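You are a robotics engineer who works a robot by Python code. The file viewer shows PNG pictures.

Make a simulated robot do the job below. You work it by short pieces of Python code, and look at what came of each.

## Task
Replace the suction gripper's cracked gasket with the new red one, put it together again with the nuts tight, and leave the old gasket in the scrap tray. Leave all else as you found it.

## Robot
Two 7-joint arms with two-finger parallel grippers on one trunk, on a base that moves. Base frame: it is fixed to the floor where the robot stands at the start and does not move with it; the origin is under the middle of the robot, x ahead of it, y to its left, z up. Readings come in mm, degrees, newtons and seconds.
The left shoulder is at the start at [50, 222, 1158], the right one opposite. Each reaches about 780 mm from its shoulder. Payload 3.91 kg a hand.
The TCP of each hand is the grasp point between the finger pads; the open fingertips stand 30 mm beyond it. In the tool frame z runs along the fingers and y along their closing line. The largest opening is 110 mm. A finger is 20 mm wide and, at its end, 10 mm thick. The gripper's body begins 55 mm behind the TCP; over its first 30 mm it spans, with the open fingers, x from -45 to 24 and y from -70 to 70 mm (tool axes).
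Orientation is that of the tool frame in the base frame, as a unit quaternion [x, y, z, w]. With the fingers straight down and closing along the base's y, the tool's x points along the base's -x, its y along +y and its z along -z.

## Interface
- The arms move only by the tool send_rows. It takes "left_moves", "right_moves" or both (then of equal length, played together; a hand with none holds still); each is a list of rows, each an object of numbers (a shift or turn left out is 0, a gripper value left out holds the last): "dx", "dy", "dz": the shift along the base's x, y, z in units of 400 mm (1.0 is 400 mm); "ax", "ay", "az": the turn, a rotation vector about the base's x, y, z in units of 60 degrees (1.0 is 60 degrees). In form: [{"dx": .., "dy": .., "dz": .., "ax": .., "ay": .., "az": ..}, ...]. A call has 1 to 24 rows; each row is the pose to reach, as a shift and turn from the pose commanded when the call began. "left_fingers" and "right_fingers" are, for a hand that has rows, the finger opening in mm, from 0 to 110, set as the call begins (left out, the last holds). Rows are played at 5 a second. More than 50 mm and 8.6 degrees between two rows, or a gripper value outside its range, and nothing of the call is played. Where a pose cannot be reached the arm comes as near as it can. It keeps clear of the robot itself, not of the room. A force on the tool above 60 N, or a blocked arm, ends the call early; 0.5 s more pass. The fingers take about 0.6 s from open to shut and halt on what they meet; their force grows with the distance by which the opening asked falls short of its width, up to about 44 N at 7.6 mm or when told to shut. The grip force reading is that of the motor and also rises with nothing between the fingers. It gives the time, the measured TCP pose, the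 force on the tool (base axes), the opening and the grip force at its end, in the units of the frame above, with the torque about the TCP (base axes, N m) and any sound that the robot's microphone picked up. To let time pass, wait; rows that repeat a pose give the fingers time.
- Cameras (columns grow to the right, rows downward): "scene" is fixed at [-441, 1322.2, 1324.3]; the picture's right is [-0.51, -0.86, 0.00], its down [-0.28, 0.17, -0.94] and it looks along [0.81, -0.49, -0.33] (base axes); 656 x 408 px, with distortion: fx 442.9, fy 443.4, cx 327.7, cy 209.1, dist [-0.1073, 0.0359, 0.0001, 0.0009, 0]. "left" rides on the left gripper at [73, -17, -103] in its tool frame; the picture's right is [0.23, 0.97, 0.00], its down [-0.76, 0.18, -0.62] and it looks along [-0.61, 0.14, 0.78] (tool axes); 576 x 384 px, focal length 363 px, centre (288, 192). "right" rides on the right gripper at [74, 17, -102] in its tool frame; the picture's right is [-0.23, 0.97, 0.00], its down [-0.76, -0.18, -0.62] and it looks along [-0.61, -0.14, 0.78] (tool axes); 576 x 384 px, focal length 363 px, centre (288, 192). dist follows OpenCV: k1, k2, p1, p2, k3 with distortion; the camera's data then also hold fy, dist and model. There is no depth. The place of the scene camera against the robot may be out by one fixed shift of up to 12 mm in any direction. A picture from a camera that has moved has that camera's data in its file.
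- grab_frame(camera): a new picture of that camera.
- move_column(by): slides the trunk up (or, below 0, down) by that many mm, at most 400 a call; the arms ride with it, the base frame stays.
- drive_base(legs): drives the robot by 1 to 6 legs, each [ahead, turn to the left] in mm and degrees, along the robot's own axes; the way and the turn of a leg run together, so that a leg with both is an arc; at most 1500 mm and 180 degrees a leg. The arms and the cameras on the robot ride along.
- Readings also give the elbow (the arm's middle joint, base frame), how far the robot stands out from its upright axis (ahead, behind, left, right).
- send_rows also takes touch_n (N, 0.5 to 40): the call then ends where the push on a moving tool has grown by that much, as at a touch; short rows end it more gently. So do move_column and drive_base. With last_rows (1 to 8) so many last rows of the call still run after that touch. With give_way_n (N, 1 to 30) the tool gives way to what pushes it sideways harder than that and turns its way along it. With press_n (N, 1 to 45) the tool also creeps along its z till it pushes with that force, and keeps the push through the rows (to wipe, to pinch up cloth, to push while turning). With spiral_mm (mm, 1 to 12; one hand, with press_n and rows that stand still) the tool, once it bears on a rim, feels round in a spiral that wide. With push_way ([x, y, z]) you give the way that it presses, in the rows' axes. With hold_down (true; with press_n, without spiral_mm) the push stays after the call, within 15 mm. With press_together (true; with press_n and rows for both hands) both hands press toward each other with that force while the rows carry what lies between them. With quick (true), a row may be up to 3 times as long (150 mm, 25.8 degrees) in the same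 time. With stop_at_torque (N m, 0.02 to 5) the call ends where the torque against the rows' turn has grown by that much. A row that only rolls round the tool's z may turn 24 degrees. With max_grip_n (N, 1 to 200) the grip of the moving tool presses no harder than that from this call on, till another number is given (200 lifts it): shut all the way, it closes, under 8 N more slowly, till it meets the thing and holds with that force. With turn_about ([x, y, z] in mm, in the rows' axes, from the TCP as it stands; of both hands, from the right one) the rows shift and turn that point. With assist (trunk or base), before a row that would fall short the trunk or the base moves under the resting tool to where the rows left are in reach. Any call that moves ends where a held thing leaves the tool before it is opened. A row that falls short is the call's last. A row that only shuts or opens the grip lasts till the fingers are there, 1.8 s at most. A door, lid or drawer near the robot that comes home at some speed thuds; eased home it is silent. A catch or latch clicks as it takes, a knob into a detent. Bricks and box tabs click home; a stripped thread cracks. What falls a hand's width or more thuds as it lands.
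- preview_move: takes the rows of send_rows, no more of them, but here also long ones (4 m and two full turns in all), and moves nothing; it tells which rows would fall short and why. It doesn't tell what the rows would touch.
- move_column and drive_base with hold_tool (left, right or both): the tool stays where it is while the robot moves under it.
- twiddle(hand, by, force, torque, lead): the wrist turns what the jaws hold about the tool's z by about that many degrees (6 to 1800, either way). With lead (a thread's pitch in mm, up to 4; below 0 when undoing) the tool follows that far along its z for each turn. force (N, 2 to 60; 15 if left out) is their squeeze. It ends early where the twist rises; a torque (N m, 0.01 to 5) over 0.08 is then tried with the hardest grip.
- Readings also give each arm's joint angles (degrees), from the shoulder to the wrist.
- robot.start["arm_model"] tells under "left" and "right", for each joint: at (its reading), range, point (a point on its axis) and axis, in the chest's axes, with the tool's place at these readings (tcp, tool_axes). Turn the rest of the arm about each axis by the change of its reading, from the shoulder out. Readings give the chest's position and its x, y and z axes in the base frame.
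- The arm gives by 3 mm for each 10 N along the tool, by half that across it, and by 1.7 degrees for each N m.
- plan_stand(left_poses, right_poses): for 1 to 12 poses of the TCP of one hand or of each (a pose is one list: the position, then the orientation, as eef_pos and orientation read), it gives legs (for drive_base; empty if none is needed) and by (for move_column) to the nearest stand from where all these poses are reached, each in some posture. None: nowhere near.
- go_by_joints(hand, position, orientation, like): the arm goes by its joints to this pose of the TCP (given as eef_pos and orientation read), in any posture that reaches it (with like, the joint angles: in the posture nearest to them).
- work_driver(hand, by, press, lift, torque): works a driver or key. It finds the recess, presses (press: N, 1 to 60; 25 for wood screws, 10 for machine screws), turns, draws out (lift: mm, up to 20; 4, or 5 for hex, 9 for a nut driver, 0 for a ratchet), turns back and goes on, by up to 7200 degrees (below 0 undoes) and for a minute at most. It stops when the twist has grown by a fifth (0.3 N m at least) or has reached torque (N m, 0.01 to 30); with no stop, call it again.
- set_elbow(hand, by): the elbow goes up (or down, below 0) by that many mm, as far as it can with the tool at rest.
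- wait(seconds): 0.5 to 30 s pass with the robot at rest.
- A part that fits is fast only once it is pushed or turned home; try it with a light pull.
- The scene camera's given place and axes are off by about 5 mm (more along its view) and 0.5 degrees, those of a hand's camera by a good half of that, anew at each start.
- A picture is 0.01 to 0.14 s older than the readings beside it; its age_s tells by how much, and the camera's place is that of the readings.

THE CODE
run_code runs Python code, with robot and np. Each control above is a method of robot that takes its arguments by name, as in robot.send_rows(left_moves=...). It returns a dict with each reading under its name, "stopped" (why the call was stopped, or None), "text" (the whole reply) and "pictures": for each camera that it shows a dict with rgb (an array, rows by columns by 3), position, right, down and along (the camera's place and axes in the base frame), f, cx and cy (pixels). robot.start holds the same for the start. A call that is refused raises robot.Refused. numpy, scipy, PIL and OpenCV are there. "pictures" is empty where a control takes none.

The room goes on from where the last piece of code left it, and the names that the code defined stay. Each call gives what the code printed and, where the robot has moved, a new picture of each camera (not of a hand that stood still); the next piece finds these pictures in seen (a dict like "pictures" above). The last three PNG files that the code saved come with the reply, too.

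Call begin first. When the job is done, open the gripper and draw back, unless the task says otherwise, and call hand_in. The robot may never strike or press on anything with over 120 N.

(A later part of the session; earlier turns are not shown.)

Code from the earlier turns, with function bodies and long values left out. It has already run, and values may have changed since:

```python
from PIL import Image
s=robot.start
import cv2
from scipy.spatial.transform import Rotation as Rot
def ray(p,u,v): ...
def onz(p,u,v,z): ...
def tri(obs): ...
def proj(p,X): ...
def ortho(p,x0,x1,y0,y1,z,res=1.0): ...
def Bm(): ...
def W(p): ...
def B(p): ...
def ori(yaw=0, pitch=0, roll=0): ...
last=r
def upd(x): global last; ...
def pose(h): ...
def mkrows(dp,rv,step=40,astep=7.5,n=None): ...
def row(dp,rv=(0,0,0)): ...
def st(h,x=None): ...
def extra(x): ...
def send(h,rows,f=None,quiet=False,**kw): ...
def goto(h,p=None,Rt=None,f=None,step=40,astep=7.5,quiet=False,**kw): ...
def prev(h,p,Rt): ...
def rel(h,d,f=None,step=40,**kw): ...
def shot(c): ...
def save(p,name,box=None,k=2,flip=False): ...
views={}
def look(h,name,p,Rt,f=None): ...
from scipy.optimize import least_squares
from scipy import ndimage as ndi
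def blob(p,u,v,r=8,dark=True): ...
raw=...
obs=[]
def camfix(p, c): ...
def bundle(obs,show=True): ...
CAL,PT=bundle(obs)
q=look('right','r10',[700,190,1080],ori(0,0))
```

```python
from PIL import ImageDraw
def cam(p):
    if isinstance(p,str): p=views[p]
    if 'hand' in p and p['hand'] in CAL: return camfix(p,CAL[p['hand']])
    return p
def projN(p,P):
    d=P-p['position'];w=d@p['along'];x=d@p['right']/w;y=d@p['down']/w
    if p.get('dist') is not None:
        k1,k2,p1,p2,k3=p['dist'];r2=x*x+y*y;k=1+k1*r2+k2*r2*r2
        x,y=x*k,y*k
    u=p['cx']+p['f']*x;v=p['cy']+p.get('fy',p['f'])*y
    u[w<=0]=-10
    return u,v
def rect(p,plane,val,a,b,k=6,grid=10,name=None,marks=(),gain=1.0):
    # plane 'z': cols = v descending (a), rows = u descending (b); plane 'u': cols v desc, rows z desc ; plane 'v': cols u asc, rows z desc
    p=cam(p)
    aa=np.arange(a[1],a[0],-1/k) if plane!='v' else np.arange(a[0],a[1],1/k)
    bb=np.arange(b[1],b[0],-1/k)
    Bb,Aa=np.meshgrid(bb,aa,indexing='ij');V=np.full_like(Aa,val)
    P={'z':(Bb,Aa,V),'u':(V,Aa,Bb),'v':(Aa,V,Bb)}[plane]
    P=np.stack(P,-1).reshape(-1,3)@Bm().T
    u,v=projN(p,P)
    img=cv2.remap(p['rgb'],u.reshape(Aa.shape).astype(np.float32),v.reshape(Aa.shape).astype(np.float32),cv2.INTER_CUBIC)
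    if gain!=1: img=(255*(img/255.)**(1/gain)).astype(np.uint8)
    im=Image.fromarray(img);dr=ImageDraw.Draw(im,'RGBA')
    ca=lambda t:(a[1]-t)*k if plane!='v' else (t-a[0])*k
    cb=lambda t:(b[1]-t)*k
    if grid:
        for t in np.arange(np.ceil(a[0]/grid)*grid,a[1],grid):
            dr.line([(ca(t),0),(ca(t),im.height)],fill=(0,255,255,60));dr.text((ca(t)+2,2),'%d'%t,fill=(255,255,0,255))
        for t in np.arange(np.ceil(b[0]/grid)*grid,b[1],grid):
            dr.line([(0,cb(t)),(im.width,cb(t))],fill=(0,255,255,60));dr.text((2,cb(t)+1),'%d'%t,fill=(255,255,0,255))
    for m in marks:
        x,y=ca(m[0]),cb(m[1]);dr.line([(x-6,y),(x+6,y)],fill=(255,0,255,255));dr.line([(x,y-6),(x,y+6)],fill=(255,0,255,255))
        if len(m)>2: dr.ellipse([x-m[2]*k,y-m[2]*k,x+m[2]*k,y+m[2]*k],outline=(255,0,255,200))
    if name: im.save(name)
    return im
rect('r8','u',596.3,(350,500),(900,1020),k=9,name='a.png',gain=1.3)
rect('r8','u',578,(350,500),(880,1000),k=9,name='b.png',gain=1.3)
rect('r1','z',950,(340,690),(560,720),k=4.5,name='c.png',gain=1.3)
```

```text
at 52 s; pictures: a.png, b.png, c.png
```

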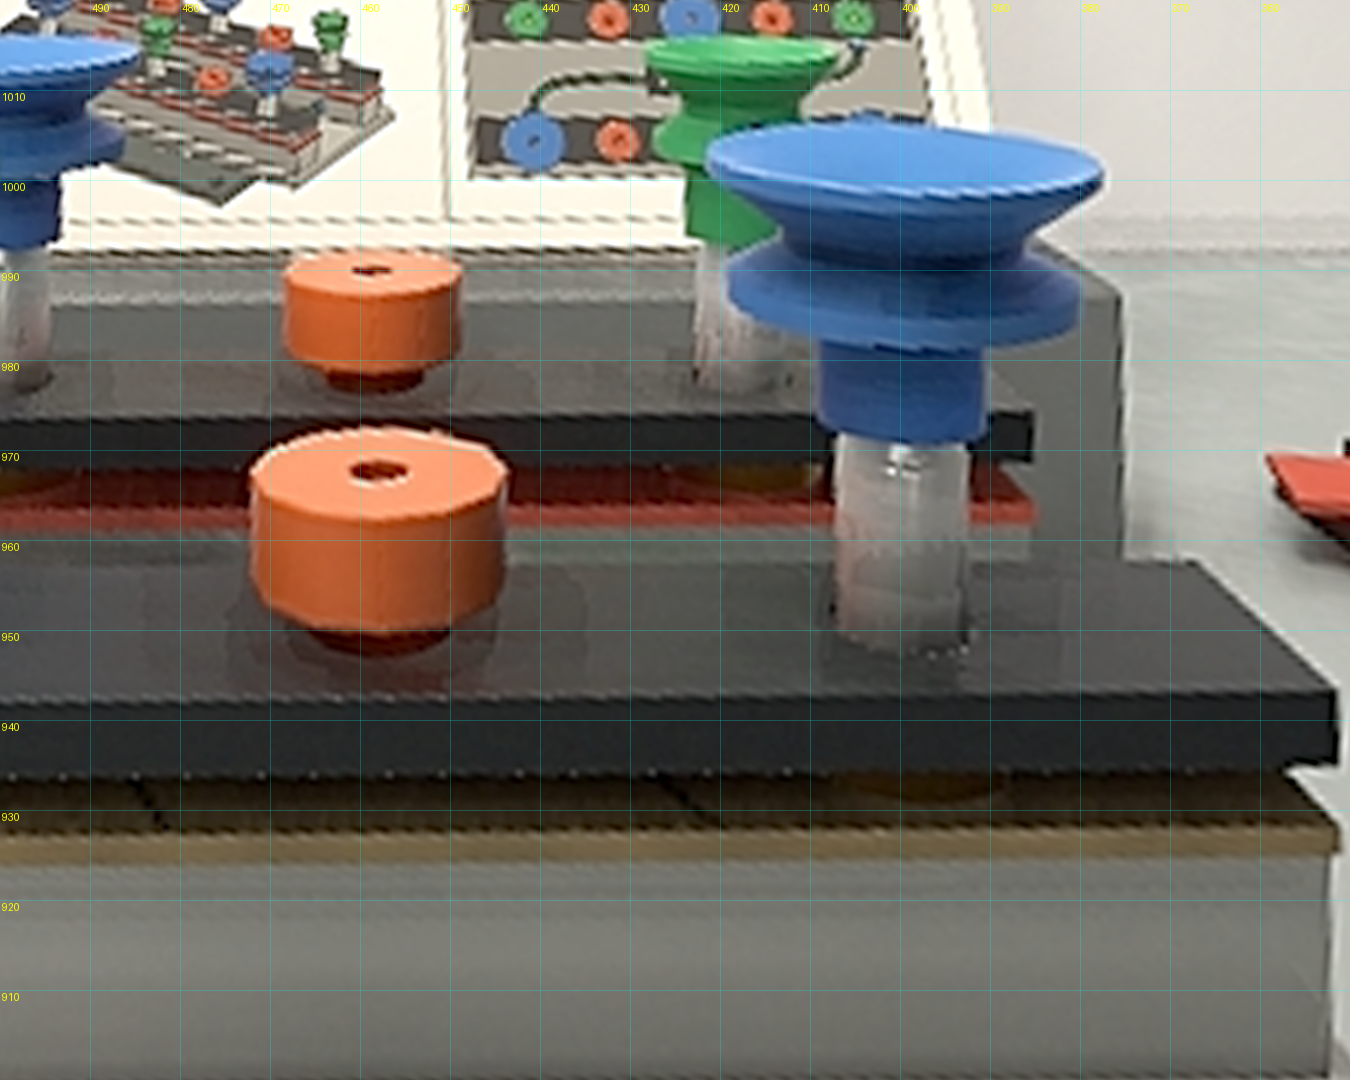

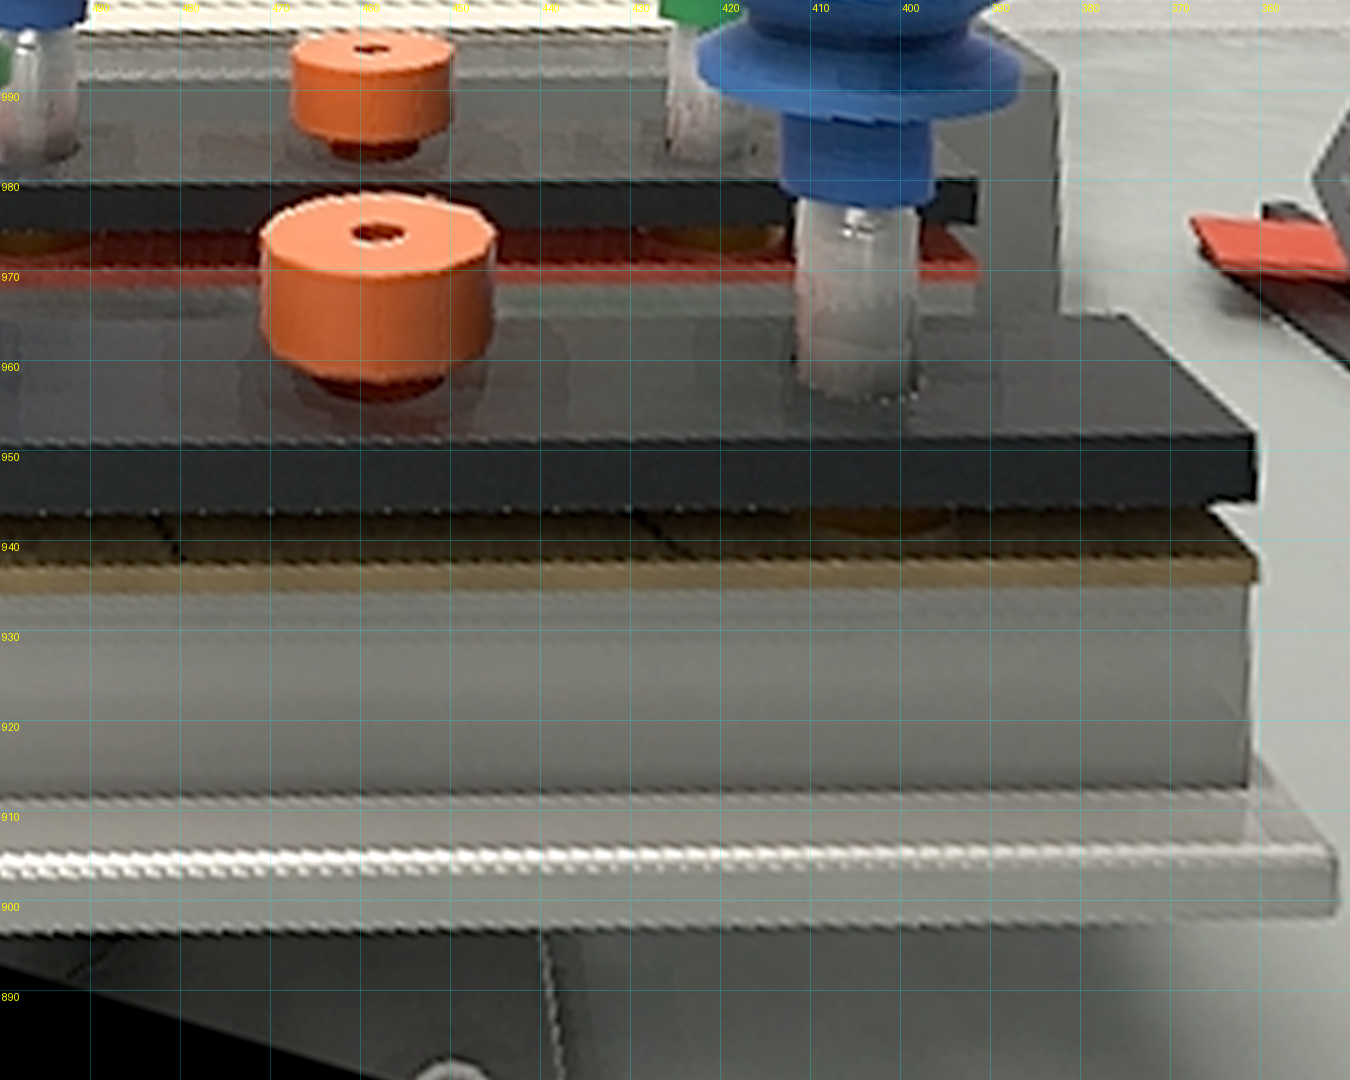

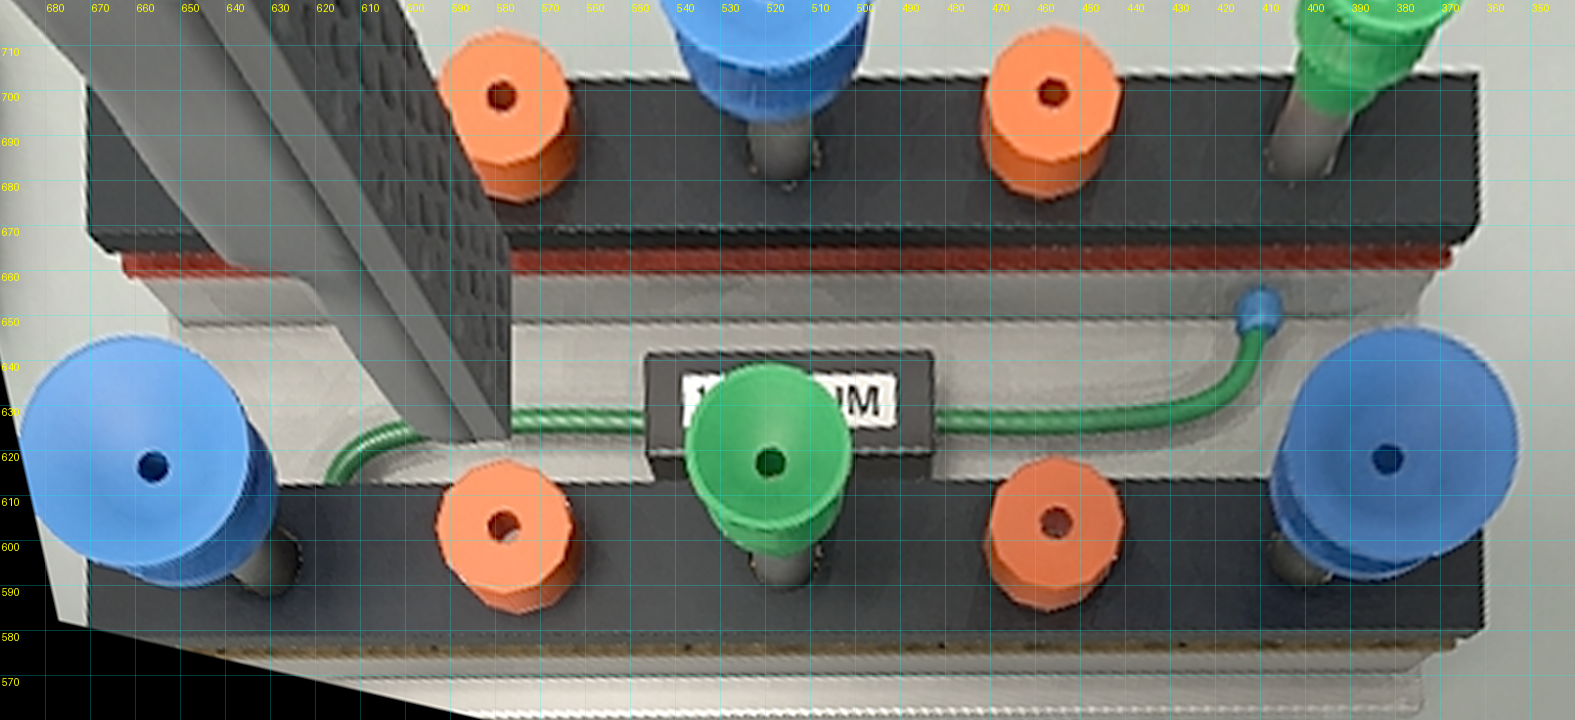

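```python
q=look('right','r11',[640,160,1060],ori(-60,0));
q=look('left','l1',[560,560,1120],ori(0,0))
q=look('left','l2',[600,620,1110],ori(-50,0))
q=look('left','l3',[600,480,1110],ori(60,0))
q=look('left','l4',[640,500,1110],ori(110,0))
def sheet(names,name,k=1.3,cols=2):
    ims=[Image.fromarray(views[n]['rgb'][:300]).resize((int(576*k),int(300*k)),Image.BICUBIC) for n in names]
    rows=int(np.ceil(len(ims)/cols));im=Image.new('RGB',(ims[0].width*cols,ims[0].height*rows))
    for i,m in enumerate(ims): im.paste(m,((i%cols)*m.width,(i//cols)*m.height))
    im.save(name)
sheet(['l1','l2','l3','l4'],'a.png')
```

```text
right uvz [ 641.9  156.9 1060.4] ypr [-60.    0.2   0.2] F [0.6 0.1 0.4] M [ 0.02 -0.03  0.03] w 110.0 gf 0.1 t 54.3  
   >> right joints allow a turn about the tool's z of: [260.0, -80.0]
left uvz [ 557.6  573.2 1124.4] ypr [-0.1 -0.   0. ] F [ 0.2  0.6 -0.1] M [-0.03 -0.01  0.01] w 110.0 gf 0.1 t 57.2  
   >> left hand out of reach, approached as far as the arm can: row 6 (row 6: joint 2 at its end (1 is at the shoulder); short by 14.0 mm and 0.0 degrees) | left joints allow a turn about the tool's z of: [240.0, -100.0]
left uvz [ 600.8  620.3 1110. ] ypr [-49.9  -0.1  -0. ] F [ 0.6 -0.1 -0.4] M [ 0.03 -0.01  0.02] w 110.0 gf 0.1 t 59.5  
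   >> left joints allow a turn about the tool's z of: [180.0, -160.0]
left uvz [ 599.8  589.1 1109. ] ypr [-24.  -0.   0.] F [-1.   0.3 -0.1] M [-0.04 -0.02  0.03] w 110.0 gf 0.1 t 61.2  
   >> left hand out of reach, approached as far as the arm can: row 4 (row 4: joint 1, 2 at its end (1 is at the shoulder); short by 6.0 mm and 4.0 degrees) | left joints allow a turn about the tool's z of: [210.0, -130.0]
left uvz [ 599.8  588.6 1108.9] ypr [-20.5   0.2   0. ] F [-0.3  0.4 -0.1] M [-0.01  0.01 -0.03] w 110.0 gf 0.1 t 62.3  
   >> left hand out of reach, approached as far as the arm can: row 1 (row 1: joint 1, 2 at its end (1 is at the shoulder); short by 5.0 mm and 4.0 degrees) | left joints allow a turn about the tool's z of: [210.0, -120.0]
at 63 s; pictures: scene, right, left, a.png
```

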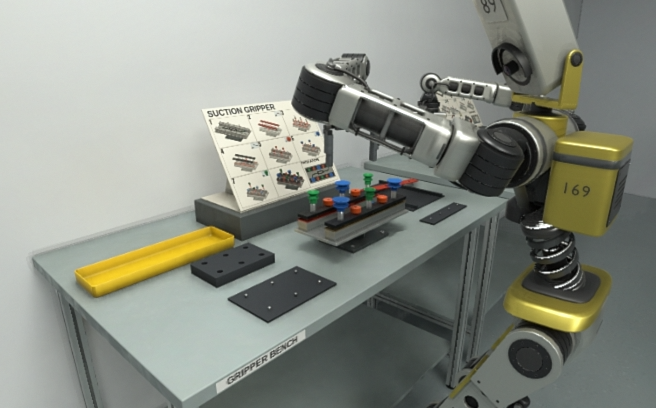

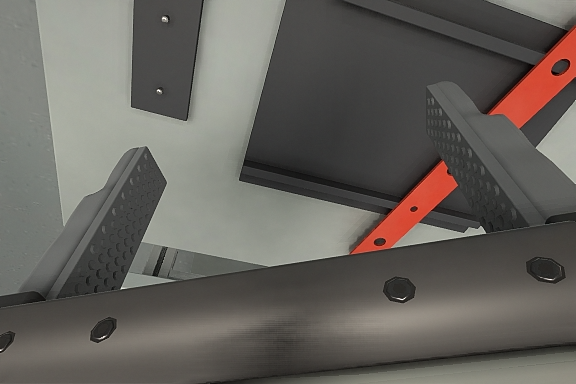

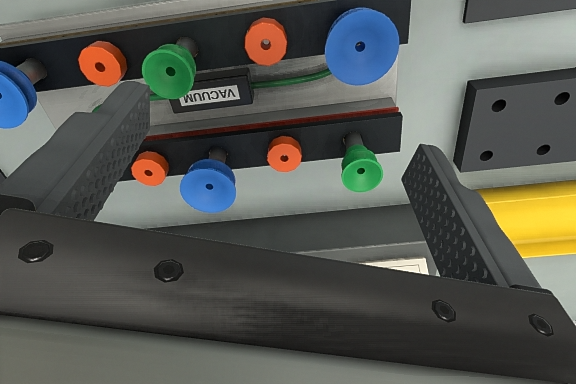

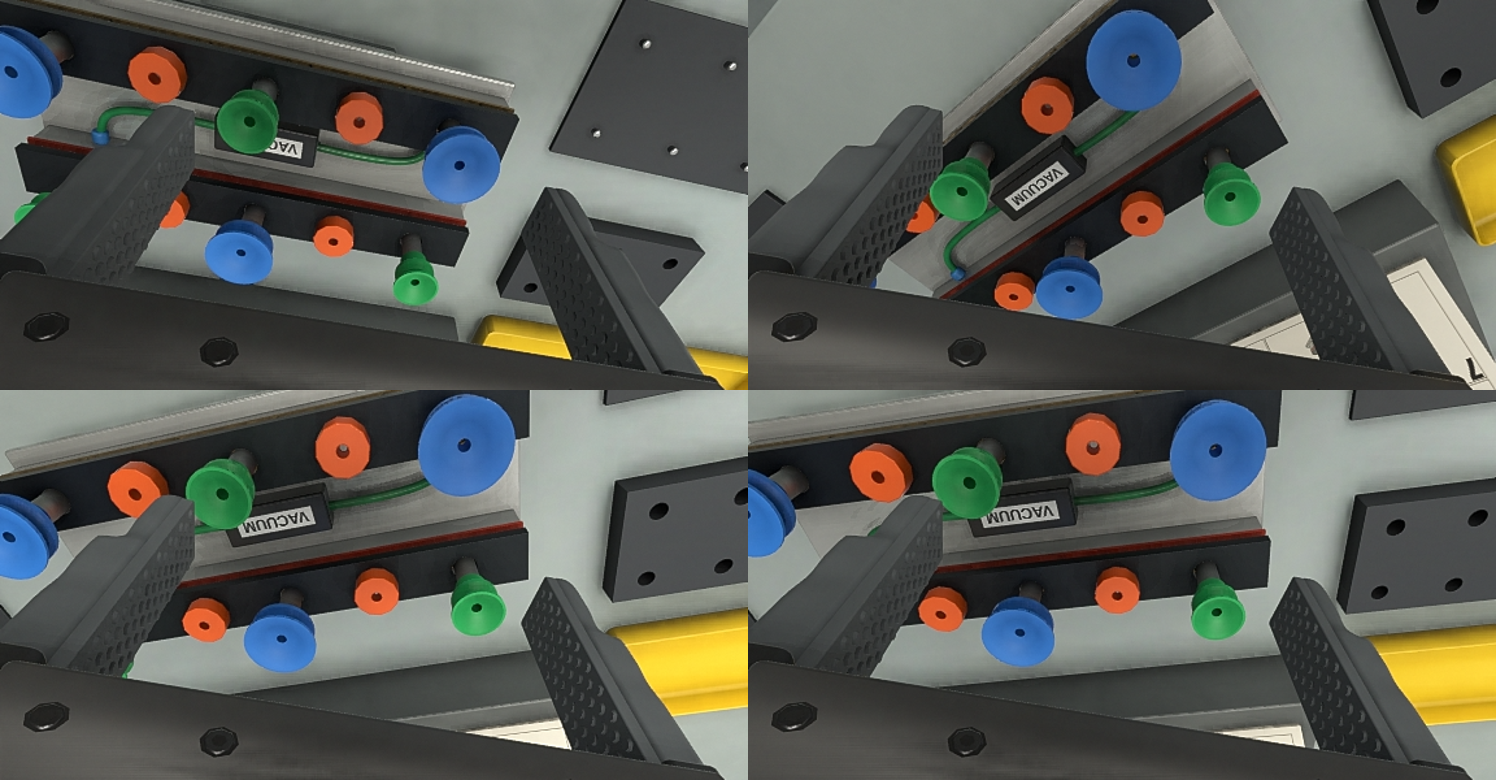

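```python
AM=s['arm_model']
def fk(h,q,full=False):
    m=AM[h];Rr=np.eye(3);t=np.zeros(3);pts=[]
    for i in range(7):
        a=np.array(m['axis'][i]);p=np.array(m['point'][i])
        pts.append(Rr@p+t)
        Ri=Rot.from_rotvec(a/np.linalg.norm(a)*np.radians(q[i]-m['at'][i])).as_matrix()
        t=Rr@(p-Ri@p)+t;Rr=Rr@Ri
    P=Rr@np.array(m['tcp'])+t;O=Rr@np.array(m['tool_axes']).T
    C=np.array(last['chest axes']).T;c=np.array(last['chest position'])
    if full: return C@P+c,C@O,[C@x+c for x in pts]
    return C@P+c,C@O
for h in ('left','right'):
    print(h,last[h+'_joint angles'],fk(h,last[h+'_joint angles'])[0],last[h+'_eef_pos'])
def ik(h,p,Rt,q0,wq=0.02):
    rg=np.array(AM[h]['range']);mid=rg.mean(1);half=(rg[:,1]-rg[:,0])/2
    def res(q):
        P,O=fk(h,q)
        return np.concatenate([P-W(p),np.degrees(Rot.from_matrix(O@Rt.as_matrix().T).as_rotvec())*3,wq*50*((q-mid)/half)**3])
    sol=least_squares(res,np.clip(q0,rg[:,0]+1,rg[:,1]-1),bounds=(rg[:,0],rg[:,1]))
    return sol.x,np.linalg.norm(res(sol.x)[:6])
rng=np.random.default_rng(0)
rg=np.array(AM['left']['range'])
for i in range(14):
    q,e=ik('left',[600,700,1130],ori(0,0),rng.uniform(rg[:,0],rg[:,1]))
    if e<2: print(q,round(e,1),'elbow',B(fk('left',q,True)[2][3]))
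print(last['chest position'],last['trunk travel left (down, up)'])
```

```text
left [-66.0, 146.7, 85.7, 98.9, 111.0, -95.5, 45.8] [ 395.2  741.6 1109.6] [395.6, 741.4, 1109.5]
right [107.5, 57.2, -97.2, 92.0, -80.4, 97.0, -85.6] [ 564.3  343.7 1060. ] [564.9, 343.1, 1060.5]
[ -39.8  136.3   53.4  100.6  -56.3   86.7 -135.3] 0.0 elbow [ 383.2  890.7 1325.6]
[ 123.1   49.2 -102.9  100.6  -66.8   98.4 -129. ] 0.0 elbow [ 407.2  909.1 1269.8]
[ -39.8  136.3   53.4  100.6  -56.3   86.7 -135.3] 0.0 elbow [ 383.2  890.7 1325.6]
[ 122.5   49.2 -102.1  100.6  112.9  -98.8   51.2] 0.0 elbow [ 408.1  909.3 1268.1]
[-40.3 136.1  54.1 100.6 123.4 -87.   44.9] 0.0 elbow [ 384.   891.5 1323.9]
[ 123.1   49.2 -102.9  100.6  -66.8   98.4 -129. ] 0.0 elbow [ 407.2  909.1 1269.8]
[ 122.5   49.2 -102.1  100.6  112.9  -98.8   51.2] 0.0 elbow [ 408.1  909.3 1268.1]
[25.6, 506.9, 1159.4] [-400.0, 82.0]
at 63 s; pictures: none, as the robot has not moved
```

```python
x=goto('left',[480,850,1220],ori(0,0))
q0=np.array(last['left_joint angles']);print(q0)
q1,e=ik('left',[480,850,1220],ori(0,0),[122,49,-102,100,112,-98,51]);print(q1,e)
for a in np.linspace(0,1,9):
    P,O,pts=fk('left',q0+(q1-q0)*a,True);print(B(P),B(pts[3]),B(pts[5]))
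```

```text
left uvz [ 480.6  848.  1219.4] ypr [-0.  -0.  -0.1] F [-0.5 -0.7  0.5] M [0.   0.01 0.01] w 110.0 gf 0.2 t 65.5  
   >> left joints allow a turn about the tool's z of: [200.0, -160.0]
[  -4.3  111.2   40.1  105.6  122.9 -115.2   31.8]
[ 170.    69.7 -133.9  105.3  121.8 -115.    33.2] 10.587584338438601
[ 479.9  849.3 1219.3] [ 253.9  970.3 1277.1] [ 480.1  848.8 1409.3]
[ 460.8  881.8 1206.8] [ 221.4  982.  1248.7] [ 456.   900.3 1395.9]
[ 454.1  894.8 1186.2] [ 210.6  990.3 1214. ] [ 446.2  935.3 1371.7]
[ 460.9  889.3 1167.9] [ 220.4  994.7 1184.9] [ 453.7  947.9 1348.5]
[ 475.6  871.2 1159.4] [ 243.7  995.3 1171. ] [ 472.9  938.2 1337.2]
[ 490.2  849.1 1162.8] [ 269.7  992.5 1176.9] [ 492.8  912.4 1341.9]
[ 499.1  832.8 1175.5] [ 287.  987. 1201.] [ 503.9  880.9 1359.3]
[ 499.3  830.1 1194.4] [ 286.4  979.8 1236.1] [ 501.9  855.4 1382.6]
[ 488.2  844.8 1216.7] [ 263.6  971.6 1271.5] [ 486.   846.4 1406.7]
at 65 s; pictures: scene, left
```

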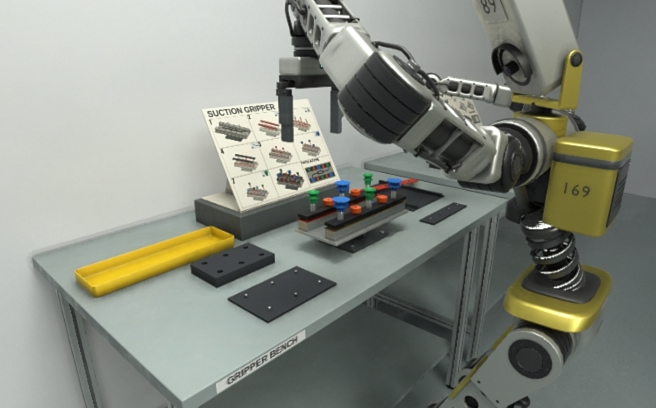

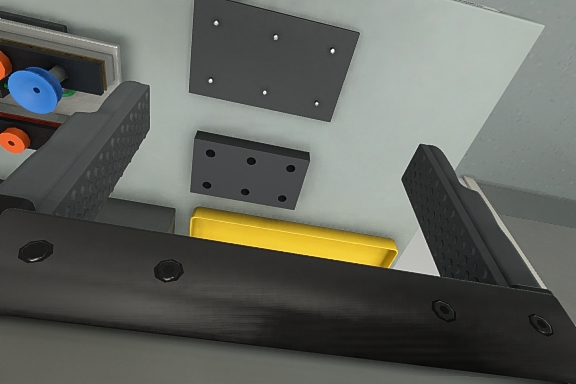

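```python
pt=[560,820,1150]
q1,e=ik('left',pt,ori(0,0),[122,49,-102,100,112,-98,51]);print(q1,e)
print(min(B(fk('left',q0+(q1-q0)*a)[0])[2] for a in np.linspace(0,1,19)))
x=upd(robot.go_by_joints(hand='left',position=list(map(float,W(pt))),orientation=list(map(float,ori(0,0).as_quat())),like=list(map(float,q1))))
st('left');extra(x);print(x['left_joint angles'])
```

```text
[ 128.5   68.1 -102.3  102.6  109.5 -109.8   36.8] 0.005856119484211428
1124.2076595784604
left uvz [ 560.2  821.1 1149.5] ypr [ 0.1 -0.1  0. ] F [ 0.8 -0.1 -0.4] M [ 0.03 -0.02 -0.03] w 110.0 gf 0.1 t 70.9  
[127.1, 68.2, -100.5, 102.5, 109.1, -110.3, 37.0]
at 71 s; pictures: scene, left
```

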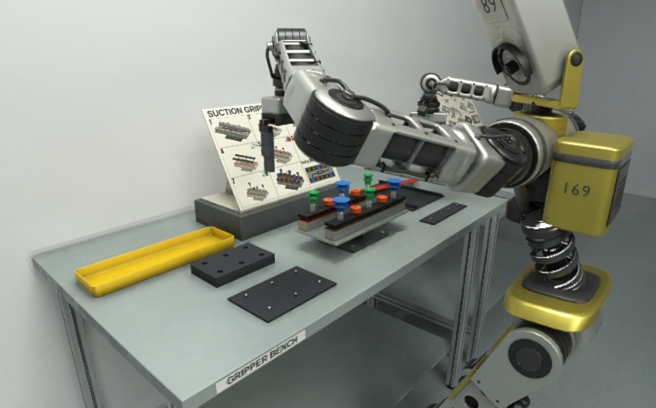

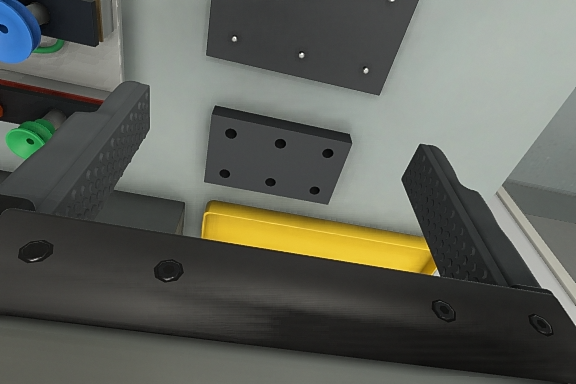

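```python
q=look('left','l5',[600,500,1110],ori(60,0))
q=look('left','l6',[640,500,1110],ori(110,0))
q=look('left','l7',[680,560,1120],ori(160,0))
q=look('left','l8',[660,770,1080],ori(90,0))
q=look('left','l9',[560,830,1050],ori(0,0))
q=look('left','l10',[690,830,1020],ori(0,0))
sheet(['l5','l6','l7','l8','l9','l10'],'a.png')
```

```text
left uvz [ 599.3  499.9 1110.7] ypr [59.9  0.3  0.2] F [ 0.2 -0.2 -0.1] M [-0.01 -0.03 -0.02] w 110.0 gf 0.1 t 73.3  
   >> left joints allow a turn about the tool's z of: [300.0, -70.0]
left uvz [ 638.7  499.7 1108. ] ypr [110.4  -0.4  -0. ] F [0.  0.1 0.2] M [ 0.   -0.05 -0.01] w 110.0 gf 0.1 t 75.6  
   >> left joints allow a turn about the tool's z of: [350.0, -20.0]
left uvz [ 663.4  534.3 1116.3] ypr [138.4   0.2   0.4] F [ 0.8 -0.5  0.6] M [-0.02  0.02  0.04] w 110.0 gf 0.1 t 77.6  
   >> left hand out of reach, approached as far as the arm can: row 5 (row 5: joint 3, 7 at its end (1 is at the shoulder); short by 10.0 mm and 7.0 degrees) | left joints allow a turn about the tool's z of: [360.0, 0.0]
left uvz [ 659.7  770.9 1080.8] ypr [90.1 -0.1 -0.1] F [0.3 0.2 0.1] M [ 0.02  0.03 -0.02] w 110.0 gf 0.0 t 80.0  
   >> left joints allow a turn about the tool's z of: [290.0, -50.0]
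left uvz [ 560.9  828.6 1049.1] ypr [-0.3 -0.  -0.2] F [-0.2 -0.3 -0.2] M [-0.03 -0.01  0.02] w 110.0 gf 0.0 t 83.5  
   >> left joints allow a turn about the tool's z of: [200.0, -140.0]
left uvz [ 691.9  828.1 1021.9] ypr [-0.1 -0.1  0. ] F [0.8 1.1 0.2] M [-0.03 -0.01 -0.01] w 110.0 gf 0.1 t 85.2  
   >> left joints allow a turn about the tool's z of: [190.0, -150.0]
at 86 s; pictures: scene, left, a.png
```

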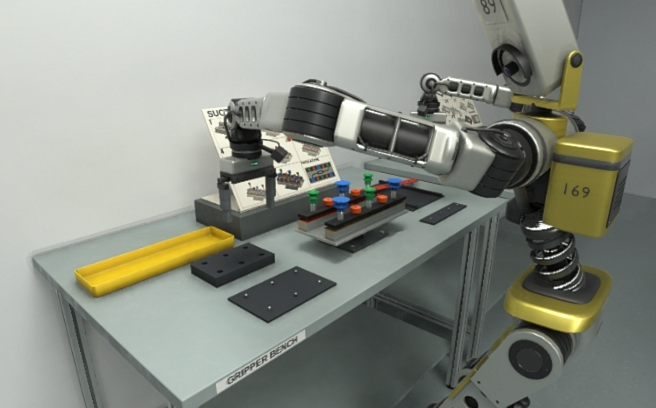

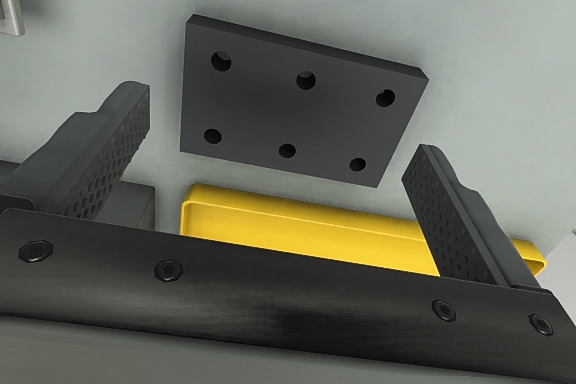

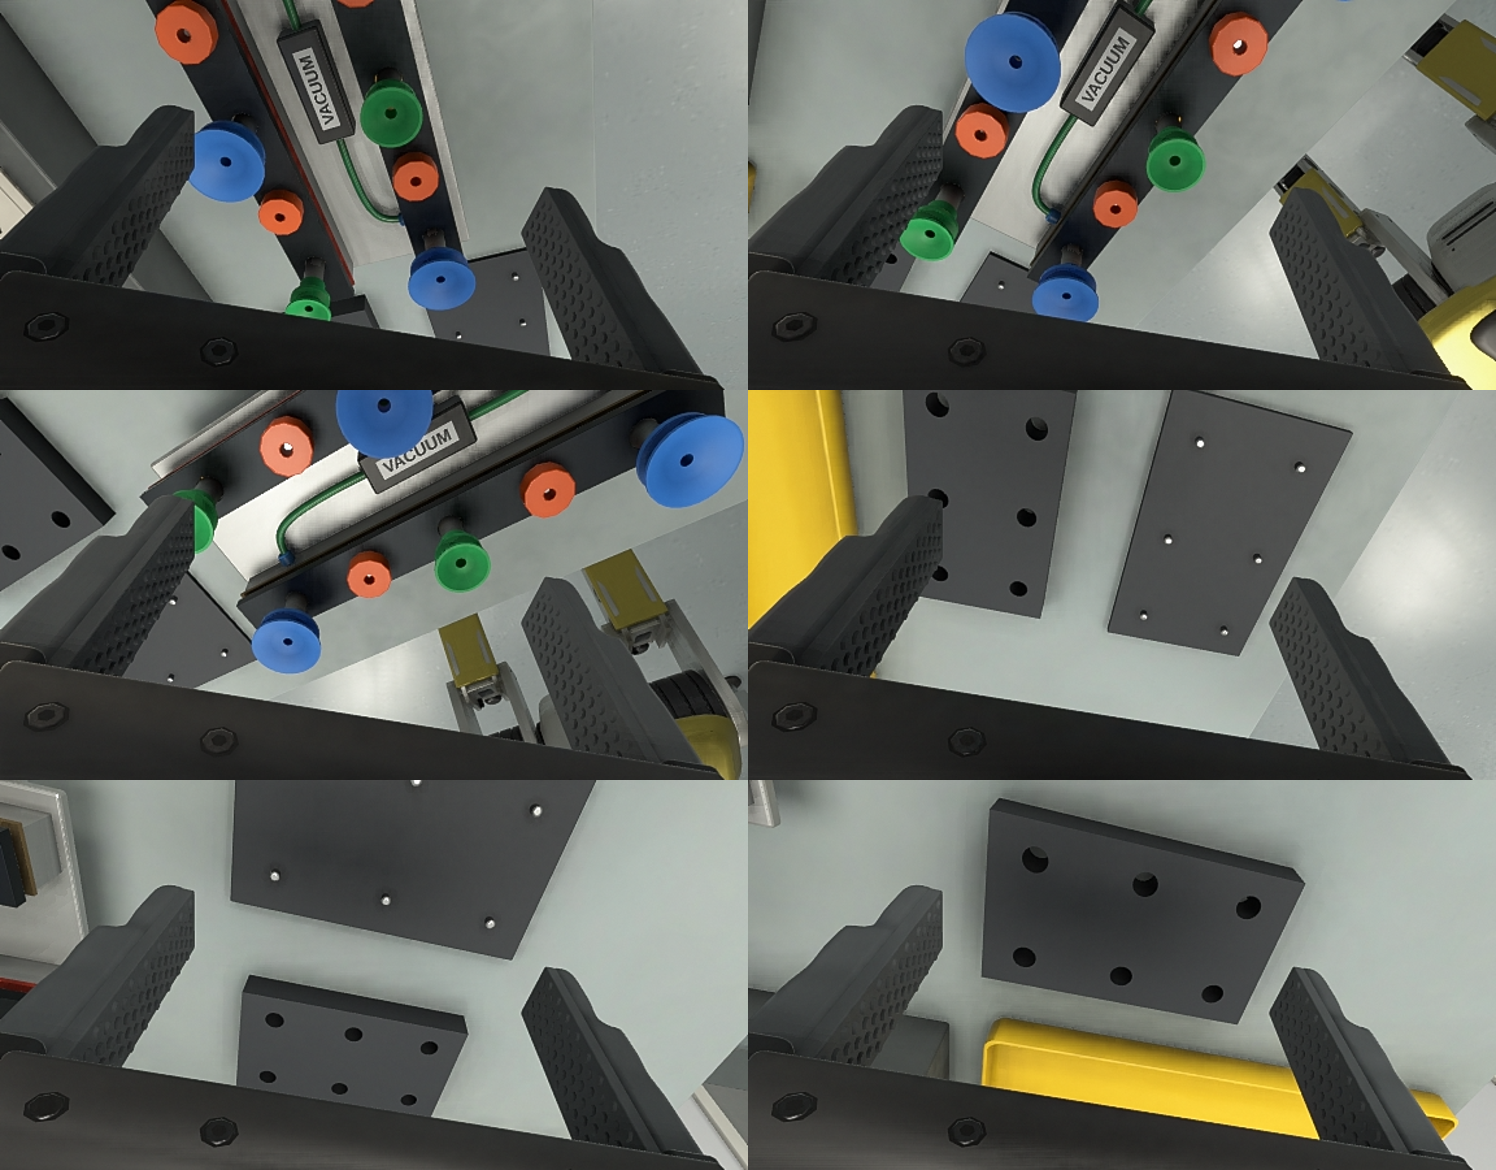

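```python
def blob2(p,u,v,r=7,sign=1):
    im=p['rgb'].astype(float).mean(2);u0,v0=int(round(u)),int(round(v))
    if u0-r<0 or v0-r<0 or u0+r>=im.shape[1]: return None
    w=im[v0-r:v0+r+1,u0-r:u0+r+1];yy,xx=np.mgrid[-r:r+1,-r:r+1];rr=np.hypot(xx,yy)
    bg=np.median(w[(rr>r-1.5)&(rr<=r+.5)]);g=(w-bg)*sign;m=g[rr<=r].max()
    d=np.clip((g-0.2*m)/(0.3*m),0,1)*(rr<=r)
    lab,n=ndi.label(d>0.05);k=1+np.argmax(ndi.sum(d,lab,range(1,n+1)));d=d*(lab==k)
    return u0+(d*xx).sum()/d.sum(),v0+(d*yy).sum()/d.sum(),d.sum()
def sh(i,u,v): return ((u-748*(i%2))/1.2986-.5,(v-390*(i//2))/1.3-.5)
rawL={'l1':(0,dict(A1=(154,78),A2=(248,121),A3=(360,121),A4=(459,165),F2=(239,252),F3=(333,241),F4=(416,282),P0=(646,44),P1=(732,66),P3=(596,133),P4=(673,151))),
'l2':(1,dict(A2=(962,191),A3=(1047,109),A4=(1133,60),F1=(1013,296),F2=(1070,288),F3=(1143,218),F4=(1230,196))),
'l3':(2,dict(A1=(135,493),A2=(222,494),A3=(343,450),A4=(464,444),F1=(204,625),F2=(281,638),F3=(377,596),F4=(476,607))),
'l5':(0,dict(A2=(391,113),A3=(416,181),A4=(441,278),F1=(183,35),F2=(226,162),F3=(280,216))),
'l6':(1,dict(A2=(1175,160),A3=(1116,209),A4=(1066,296),F2=(1015,62),F3=(980,134),F4=(930,233))),
'l7':(2,dict(A0=(686,460),A1=(549,493),A2=(461,562),A3=(369,579),A4=(287,641),F2=(384,405))),
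'l8':(3,dict(P0=(1301,467),P1=(1258,559),P2=(1224,631),P3=(1200,443),P4=(1168,540),P5=(1144,615),H1=(1026,517),H2=(1018,588))),
'l9':(4,dict(P2=(537,811),P3=(275,876),P4=(386,900),P5=(490,923),H0=(275,1019),H1=(354,1034),H2=(429,1047),H3=(267,1076),H4=(339,1088),H5=(408,1099))),
'l10':(5,dict(H3=(1024,956),H4=(1121,975),H5=(1212,993)))}
obs2=list(obs)
for vn,(i,d) in rawL.items():
    for pn,(u,v) in d.items():
        uu,vv=sh(i,u,v)
        b=blob(views[vn],uu,vv) if pn[0] in 'AF' else blob2(views[vn],uu,vv,7 if pn[0]=='P' else 12,1 if pn[0]=='P' else -1)
        if b: obs2.append((vn,pn,b[0],b[1]))
for pn,(u,v) in dict(H0=(1035,859),H1=(1145,884),H2=(1248,907)).items(): obs2.append(('l10',pn,*sh(5,u,v)))
obs2.append(('l8','H0',*sh(3,1036,428)))
for vn,k,d in [('r9',2.7,dict(N0=(991,159),N1=(782,208),N2=(587,252),N3=(403,295))),('r1',2.7,dict(N0=(194,150),N1=(55,187))),('r5',2,dict(N0=(346,382),N1=(321,447),N2=(301,502),N3=(282,551))),('r11',1,dict(N2=(165,19),N3=(159,91)))]:
    for pn,(u,v) in d.items():
        b=blob2(views[vn],u/k-.5,v/k-.5,6)
        if b: obs2.append((vn,pn,b[0],b[1]))
CAL,PT=bundle(obs2)
```

```text
left [ 2.64  1.78 -0.81  0.39 -0.29 -0.37 -0.02]
right [-1.93  1.34  1.89  0.25  0.3  -0.03 -0.3 ]
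rms 0.6921143327834974
l1 A1(-0.4,1.8) A2(-0.4,2.0) A3(-0.1,1.9) A4(-0.1,1.6) F2(-0.2,1.7) F3(0.0,1.6) F4(0.3,1.6) P0(0.1,0.0) P1(0.2,0.0) P3(0.1,1.0) P4(0.1,1.2)
l10 H3(0.2,0.0) H4(0.1,0.0) H5(0.1,0.1) H0(0.0,0.1) H1(0.1,-0.0) H2(0.2,0.1)
l2 A2(-0.5,0.0) A3(-0.6,-0.0) A4(-0.8,0.2) F1(0.1,-0.1) F2(-0.3,0.1) F3(-0.1,0.1) F4(-0.3,-0.2)
l3 A1(0.4,-0.2) A2(0.2,0.2) A3(0.2,0.5) A4(0.7,0.6) F1(0.3,0.1) F2(0.1,0.3) F3(0.2,0.7) F4(0.5,0.4)
l5 A2(1.1,0.7) A3(1.3,-0.0) A4(1.2,-0.4) F1(0.4,-0.2) F2(0.9,0.2) F3(1.1,-0.1)
l6 A2(0.2,-0.5) A3(0.4,-0.7) A4(0.4,-1.5) F2(0.1,-0.3) F3(0.5,-0.7) F4(1.6,-0.9)
l7 A0(0.3,-1.1) A1(-0.3,-0.9) A2(-1.4,-0.6) A3(-1.0,-0.4) A4(-1.1,-1.0) F2(-2.4,-0.9)
l8 P0(-0.0,-0.1) P1(-0.0,-0.2) P2(-0.2,0.2) P3(-0.2,0.0) P4(-0.2,-0.0) P5(-0.2,0.3) H1(-0.3,0.4) H2(-0.1,0.1) H0(-0.3,0.4)
l9 P2(-0.1,-0.1) P3(-0.1,-1.7) P4(-0.1,-1.3) P5(-0.2,-0.2) H0(-0.6,-0.7) H1(-0.6,-0.4) H2(-0.6,-0.3) H3(-0.3,-0.0) H4(-0.2,-0.1) H5(-0.2,-0.1)
r1 A0(0.8,-1.4) A1(0.4,-1.2) A2(0.4,-1.7) A3(0.2,-1.5) A4(0.1,-3.1) F0(0.3,-0.7) F1(0.2,-0.8) F2(0.6,-1.2) F3(0.2,-1.1) N0(1.4,-1.3) N1(0.8,-1.4)
r11 N2(0.2,0.1) N3(0.2,0.5)
r2 A0(1.3,-0.2) A1(0.6,-0.4) F0(0.8,-0.2) F1(0.4,-0.1) F2(1.1,-0.3) F3(0.8,-0.2)
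r3 A0(-0.5,0.2) A1(-1.0,-0.1) A2(-0.9,-0.9) A3(-0.7,-0.1) F0(-1.0,-0.1) F1(-1.2,0.1) F2(-0.6,0.0) F3(-0.7,-0.1)
r5 A0(-0.1,0.4) A1(-0.1,0.4) A2(-0.1,-0.0) F0(0.3,1.0) F1(0.4,0.7) F3(0.2,0.1) N0(-0.8,0.4) N1(-0.5,0.5) N2(-1.1,-0.1) N3(-1.0,0.1)
r6 A0(0.0,0.3) A1(-0.0,0.7) A2(0.1,0.6) F0(-0.2,0.5) F1(-0.0,0.5) F2(-0.4,1.0)
r7 A0(-0.4,0.1) A1(-0.4,0.5) A2(-0.7,0.2) A3(-0.4,0.6) A4(-0.2,0.3) F0(-0.2,-0.2)
r9 N0(-0.1,0.5) N1(-0.1,0.4) N2(0.1,0.0) N3(0.5,-0.2)
A0 [596.3 400.9 994.4]
A1 [595.9 458.5 966.4]
A2 [595.3 516.2 994.6]
A3 [594.6 573.8 966.5]
A4 [594.  631.6 993.8]
F0 [686.7 401.5 994.8]
F1 [686.4 459.3 966.4]
F2 [685.6 517.2 994.6]
F3 [684.9 574.8 966.6]
F4 [683.8 632.6 994.8]
H0 [710.5 787.3 872. ]
H1 [709.6 847.8 872.8]
H2 [709.1 908.1 872.4]
H3 [770.8 788.4 873.4]
H4 [770.5 848.8 872.7]
H5 [770.2 909.5 872.1]
N0 [551.5 257.4 862.6]
N1 [552.1 196.8 861.9]
N2 [552.  136.9 861.9]
N3 [552.6  76.8 861.5]
P0 [531.9 774.6 857.7]
P1 [531.2 847.6 856.9]
P2 [531.9 919.2 859.8]
P3 [605.1 774.9 859.3]
P4 [604.8 847.4 858.9]
P5 [604.4 919.7 860.3]
at 86 s; pictures: none, as the robot has not moved
```

```python
P={k:B(v) for k,v in PT.items()}
def settle(h,p,Rt,f=None,tol=0.4,n=3,**kw):
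    goto(h,p,Rt,f=f,quiet=True,**kw)
    for i in range(n):
        upd(robot.wait(seconds=0.5))
        p0,R0=pose(h)
        e=W(p)-p0;a=np.degrees((Rt*R0.inv()).magnitude())
        if np.linalg.norm(e)<tol and a<0.25: break
        if np.linalg.norm(e)>8: print('FAR',e);break
        send(h,[row(e,(Rt*R0.inv()).as_rotvec())],quiet=True)
    st(h)
def touch(h,d,n=3,step=2.0,**kw):
    rows=mkrows(W(d),np.zeros(3),step)
    if len(rows)>24: rows=mkrows(W(d),np.zeros(3),n=24)
    return send(h,rows,touch_n=n,**kw)
settle('left',[740,818,920],ori(0,0),f=0)
x=touch('left',[0,0,-24],3,1.5)
x=upd(robot.wait(seconds=0.5));st('left')
x=rel('left',[0,0,40])
```

```text
>> left joints allow a turn about the tool's z of: [190.0, -160.0]
   >> left joints allow a turn about the tool's z of: [190.0, -160.0]
   >> left joints allow a turn about the tool's z of: [180.0, -160.0]
   >> left joints allow a turn about the tool's z of: [180.0, -160.0]
left uvz [740.5 817.9 917.4] ypr [-0.1 -0.3  0.1] F [-0.2  0.3  0.1] M [-0.02 -0.05  0.01] w 0.0 gf 34.1 t 89.7  
left uvz [743.6 817.2 904.6] ypr [-0.1 -0.3  0.1] F [-0.2  0.5 -0.1] M [ 0.03 -0.04  0.03] w 0.0 gf 34.3 t 92.5 STOP: stopped in row 11 (left hand): the force on the tool changed by as much as was asked; the commanded pose now lies on the row's line, as far along as the tool got
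   >> left joints allow a turn about the tool's z of: [180.0, -160.0] | stopped in row 11 (left hand): the force on the tool changed by as much as was asked; the commanded pose now lies on the row's line, as far along as the tool got
left uvz [739.4 817.  904.4] ypr [-0.1 -0.3  0.1] F [-0.  -0.4  0.1] M [ 0.01  0.02 -0.02] w 0.0 gf 33.5 t 93.0  
left uvz [739.6 819.7 944.6] ypr [-0.1 -0.1  0. ] F [-0.7  0.8  0.4] M [0.01 0.02 0.  ] w 0.0 gf 34.1 t 93.7  
   >> left joints allow a turn about the tool's z of: [190.0, -160.0]
at 94 s; pictures: scene, left
```

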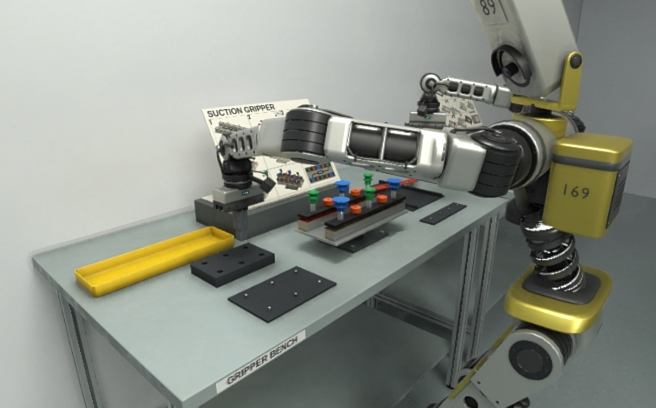

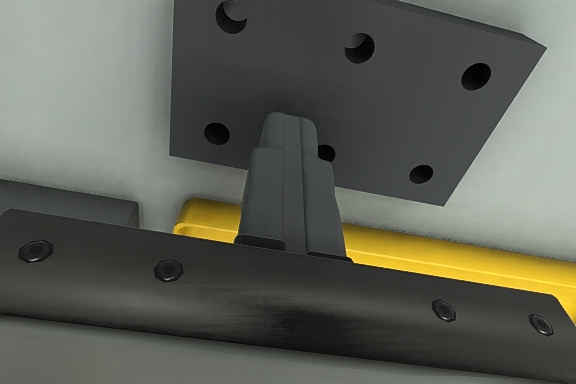

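```python
for n,q in views.items():
    Rm=q['R'].as_matrix();print(n,Rm.T@(q['position']-q['tcp']),np.array2string(Rm.T@q['along'],precision=4),np.array2string(Rm.T@q['right'],precision=4))
for i in range(8):
    x=upd(robot.wait(seconds=0.5));q=shot('left')
    print(B(x['left_eef_pos']),B(q['position']),B(fk('left',x['left_joint angles'])[0]),B(x['chest position']),x['robot x, y, heading'])
```

```text
r1 [  72.7   15.2 -102.3] [-0.6064 -0.142   0.7825] [-0.2295  0.9733 -0.0011]
r2 [  73.9   17.  -102.9] [-0.6064 -0.1418  0.7824] [-0.2283  0.9737 -0.0004]
r3 [  74.1   17.4 -103.6] [-0.6075 -0.1416  0.7816] [-0.2274  0.9739 -0.0004]
r4 [  72.1   17.4 -104.1] [-0.6059 -0.1427  0.7826] [-0.2297  0.9732 -0.0003]
r5 [  72.3   16.4 -101.7] [-0.607  -0.1418  0.7819] [-0.2269  0.9739  0.0005]
r6 [  73.8   16.1 -101.3] [-0.6054 -0.1427  0.783 ] [-0.2281  0.9737  0.0011]
r7 [  74.4   18.1 -102.4] [-0.6077 -0.1412  0.7815] [-0.2278  0.9737 -0.0012]
r8 [  73.2   17.1 -104. ] [-0.6079 -0.1414  0.7813] [-0.2268  0.974  -0.0002]
r9 [  73.3   18.7 -103.4] [-0.61   -0.1409  0.7798] [-0.2268  0.974  -0.0014]
r10 [  71.8   16.7 -102.2] [-0.6093 -0.1408  0.7804] [-0.2259  0.9742 -0.0007]
r11 [  73.4   17.8 -100.5] [-0.6065 -0.1429  0.7821] [-0.2287  0.9735  0.0005]
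l1 [  75.   -17.3 -101.1] [-0.6074  0.1405  0.7819] [0.2267 0.974  0.0011]
l2 [  73.8  -17.6 -103.1] [-0.6051  0.1407  0.7835] [0.2267 0.974  0.0001]
l3 [  73.6  -18.3 -103.2] [-0.607   0.1416  0.7819] [0.2287 0.9734 0.0012]
l4 [  74.7  -18.1 -103.5] [-0.6061  0.1447  0.7821] [ 0.23    0.9732 -0.0017]
l5 [  74.1  -18.4 -104.1] [-0.6079  0.1406  0.7815] [0.2258 0.9742 0.0004]
l6 [  73.4  -19.2 -105.4] [-0.6063  0.1425  0.7825] [0.2293 0.9734 0.0003]
l7 [  72.1  -15.8 -103.3] [-0.6066  0.1396  0.7826] [0.226  0.9741 0.0015]
l8 [  73.5  -16.5 -101.4] [-0.6067  0.1385  0.7828] [0.224  0.9746 0.0011]
l9 [  74.8  -17.2 -102.7] [-0.6067  0.1412  0.7822] [0.2278 0.9737 0.0009]
l10 [  74.   -16.2 -102.2] [-0.6073  0.143   0.7815] [ 0.2278  0.9737 -0.0011]
[739.4 819.8 945.1] [ 666.   802.  1046.9] [740.1 820.  944.3] [ 177.6  475.7 1156.3] [25.1, 511.9, 17.1]
[739.4 819.8 944.9] [ 666.1  802.  1046.8] [740.1 820.  944.3] [ 177.6  475.7 1156.3] [25.1, 511.9, 17.1]
[739.4 819.8 944.9] [ 666.1  801.9 1046.8] [740.1 820.  944.3] [ 177.6  475.7 1156.3] [25.1, 511.9, 17.1]
[739.4 819.8 944.9] [ 666.1  801.9 1046.8] [740.1 820.  944.3] [ 177.6  475.7 1156.3] [25.1, 511.9, 17.1]
[739.4 819.8 944.9] [ 666.1  801.9 1046.8] [740.1 820.  944.3] [ 177.6  475.7 1156.3] [25.1, 511.9, 17.1]
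[739.4 819.8 944.9] [ 666.1  801.9 1046.8] [740.1 820.  944.3] [ 177.6  475.7 1156.3] [25.1, 511.9, 17.1]
[739.4 819.8 944.9] [ 666.1  801.9 1046.8] [740.1 820.  944.3] [ 177.6  475.7 1156.3] [25.1, 511.9, 17.1]
[739.4 819.8 944.9] [ 666.1  801.9 1046.8] [740.1 820.  944.3] [ 177.6  475.7 1156.3] [25.1, 511.9, 17.1]
at 98 s; pictures: scene
```

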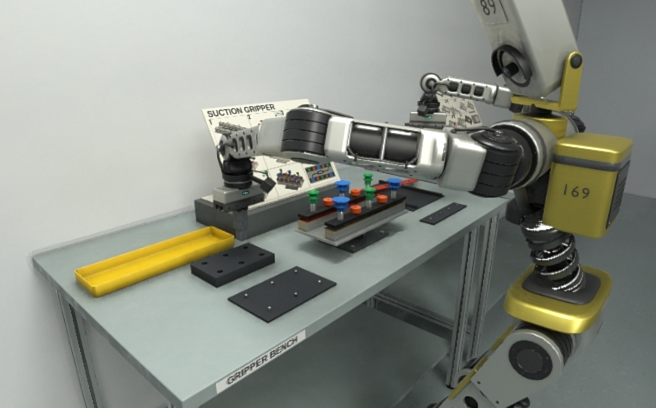

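```python
def extra(x):
    ls=[l for l in x['text'].split('\n') if not any(l.startswith(k) for k in ['clock','left_','right_','trunk travel','robot x','stands out','chest ','left joints allow','right joints allow']) and l!=x['stopped']]
    if ls: print('   >>',' | '.join(ls))
acc=np.zeros(3);D=[]
for d in [(0,0,30),(20,0,0),(0,20,0),(-20,0,0),(0,-20,0),(0,0,20),(-30,0,0),(0,-30,0),(30,30,0),(0,0,-20),(3,0,0),(0,3,0),(-3,-3,0),(0,0,20)]:
    x=rel('left',d,quiet=True);acc+=d
    a=B(x['left_eef_pos'])-acc
    pk=list(x['pictures'].keys())
    x=upd(robot.wait(seconds=0.5));q=shot('left')
    f=fk('left',x['left_joint angles'])[0]-np.array(x['chest position'])
    D.append(np.concatenate([a,B(x['left_eef_pos'])-acc,B(q['position'])-acc,B(f)-acc,B(x['chest position'])]))
D=np.array(D);print(pk)
print(np.array2string(D-D.mean(0),precision=1,max_line_width=200));print(np.array2string(D.std(0),precision=2,max_line_width=200));print(D.mean(0),acc)
```

```text
[]
[[-0.2 -0.1 -1.4 -0.2 -0.3 -1.7 -0.7  0.  -0.6 -0.9  0.2  0.7  0.2 -0.4 -1.1]
 [ 0.  -0.   0.7 -0.  -0.1  0.7 -2.  -0.1 -0.2 -0.3 -0.   1.   0.1 -0.4 -1.1]
 [-1.5 -0.7 -1.  -1.5 -0.6 -0.9 -0.6  0.5  0.  -0.3 -0.3  0.5  0.2 -0.4 -1.1]
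 [-0.8  1.1 -0.7 -0.9  0.9 -0.8 -0.5 -2.  -0.8 -0.5 -0.5  0.2  0.2 -0.4 -1.1]
 [-0.3  0.4 -1.7 -0.2  0.2 -1.4  0.7  0.  -1.3  0.1 -0.3 -0.   0.1 -0.4 -1.1]
 [ 1.  -0.6  0.2  1.1 -0.5  0.1  0.2  0.2  1.   0.2  0.   0.8 -0.4 -0.6 -0.5]
 [ 1.8  0.8 -0.5  1.9  0.8 -0.3  1.3  0.5  0.   1.  -0.1  0.1 -0.4 -0.6 -0.5]
 [-0.   0.5  0.7 -0.1  0.8  0.8  0.7  1.9  0.9  0.3  0.7  0.9 -0.5 -0.6 -0.5]
 [ 0.6 -1.   1.5  0.7 -0.8  1.5  0.3  0.1  1.3  0.7  0.2  1.1 -0.5 -0.6 -0.5]
 [ 0.3  0.8  0.7  0.3  0.5  0.8  0.1 -0.2  0.3  0.6  0.3 -0.9  0.2  0.9  1.5]
 [ 0.6  0.7  0.6  0.5  0.1 -0.1  1.   0.1  0.3  0.6 -0.2 -1.   0.2  0.9  1.5]
 [-0.3 -0.6  2.  -0.3 -0.6  2.2 -0.1 -0.2  0.1 -0.6  0.6 -1.   0.2  0.9  1.5]
 [ 0.4  0.3  0.   0.5  0.6  0.1  1.2 -1.3 -0.9  0.2 -0.4 -0.9  0.2  0.9  1.5]
 [-1.6 -1.5 -1.2 -1.7 -1.2 -1.  -1.7  0.5 -0.8 -1.1 -0.1 -1.5  0.3  0.8  1.5]]
[0.88 0.76 1.07 0.92 0.64 1.08 0.96 0.86 0.75 0.62 0.35 0.84 0.31 0.64 1.14]
[ 741.6  818.   944.5  741.5  818.   944.3  667.9  800.7 1046.9  564.5
  342.5 -213.   177.5  476.1 1157.4] [ 0.  0. 50.]
at 114 s; pictures: scene, left
```

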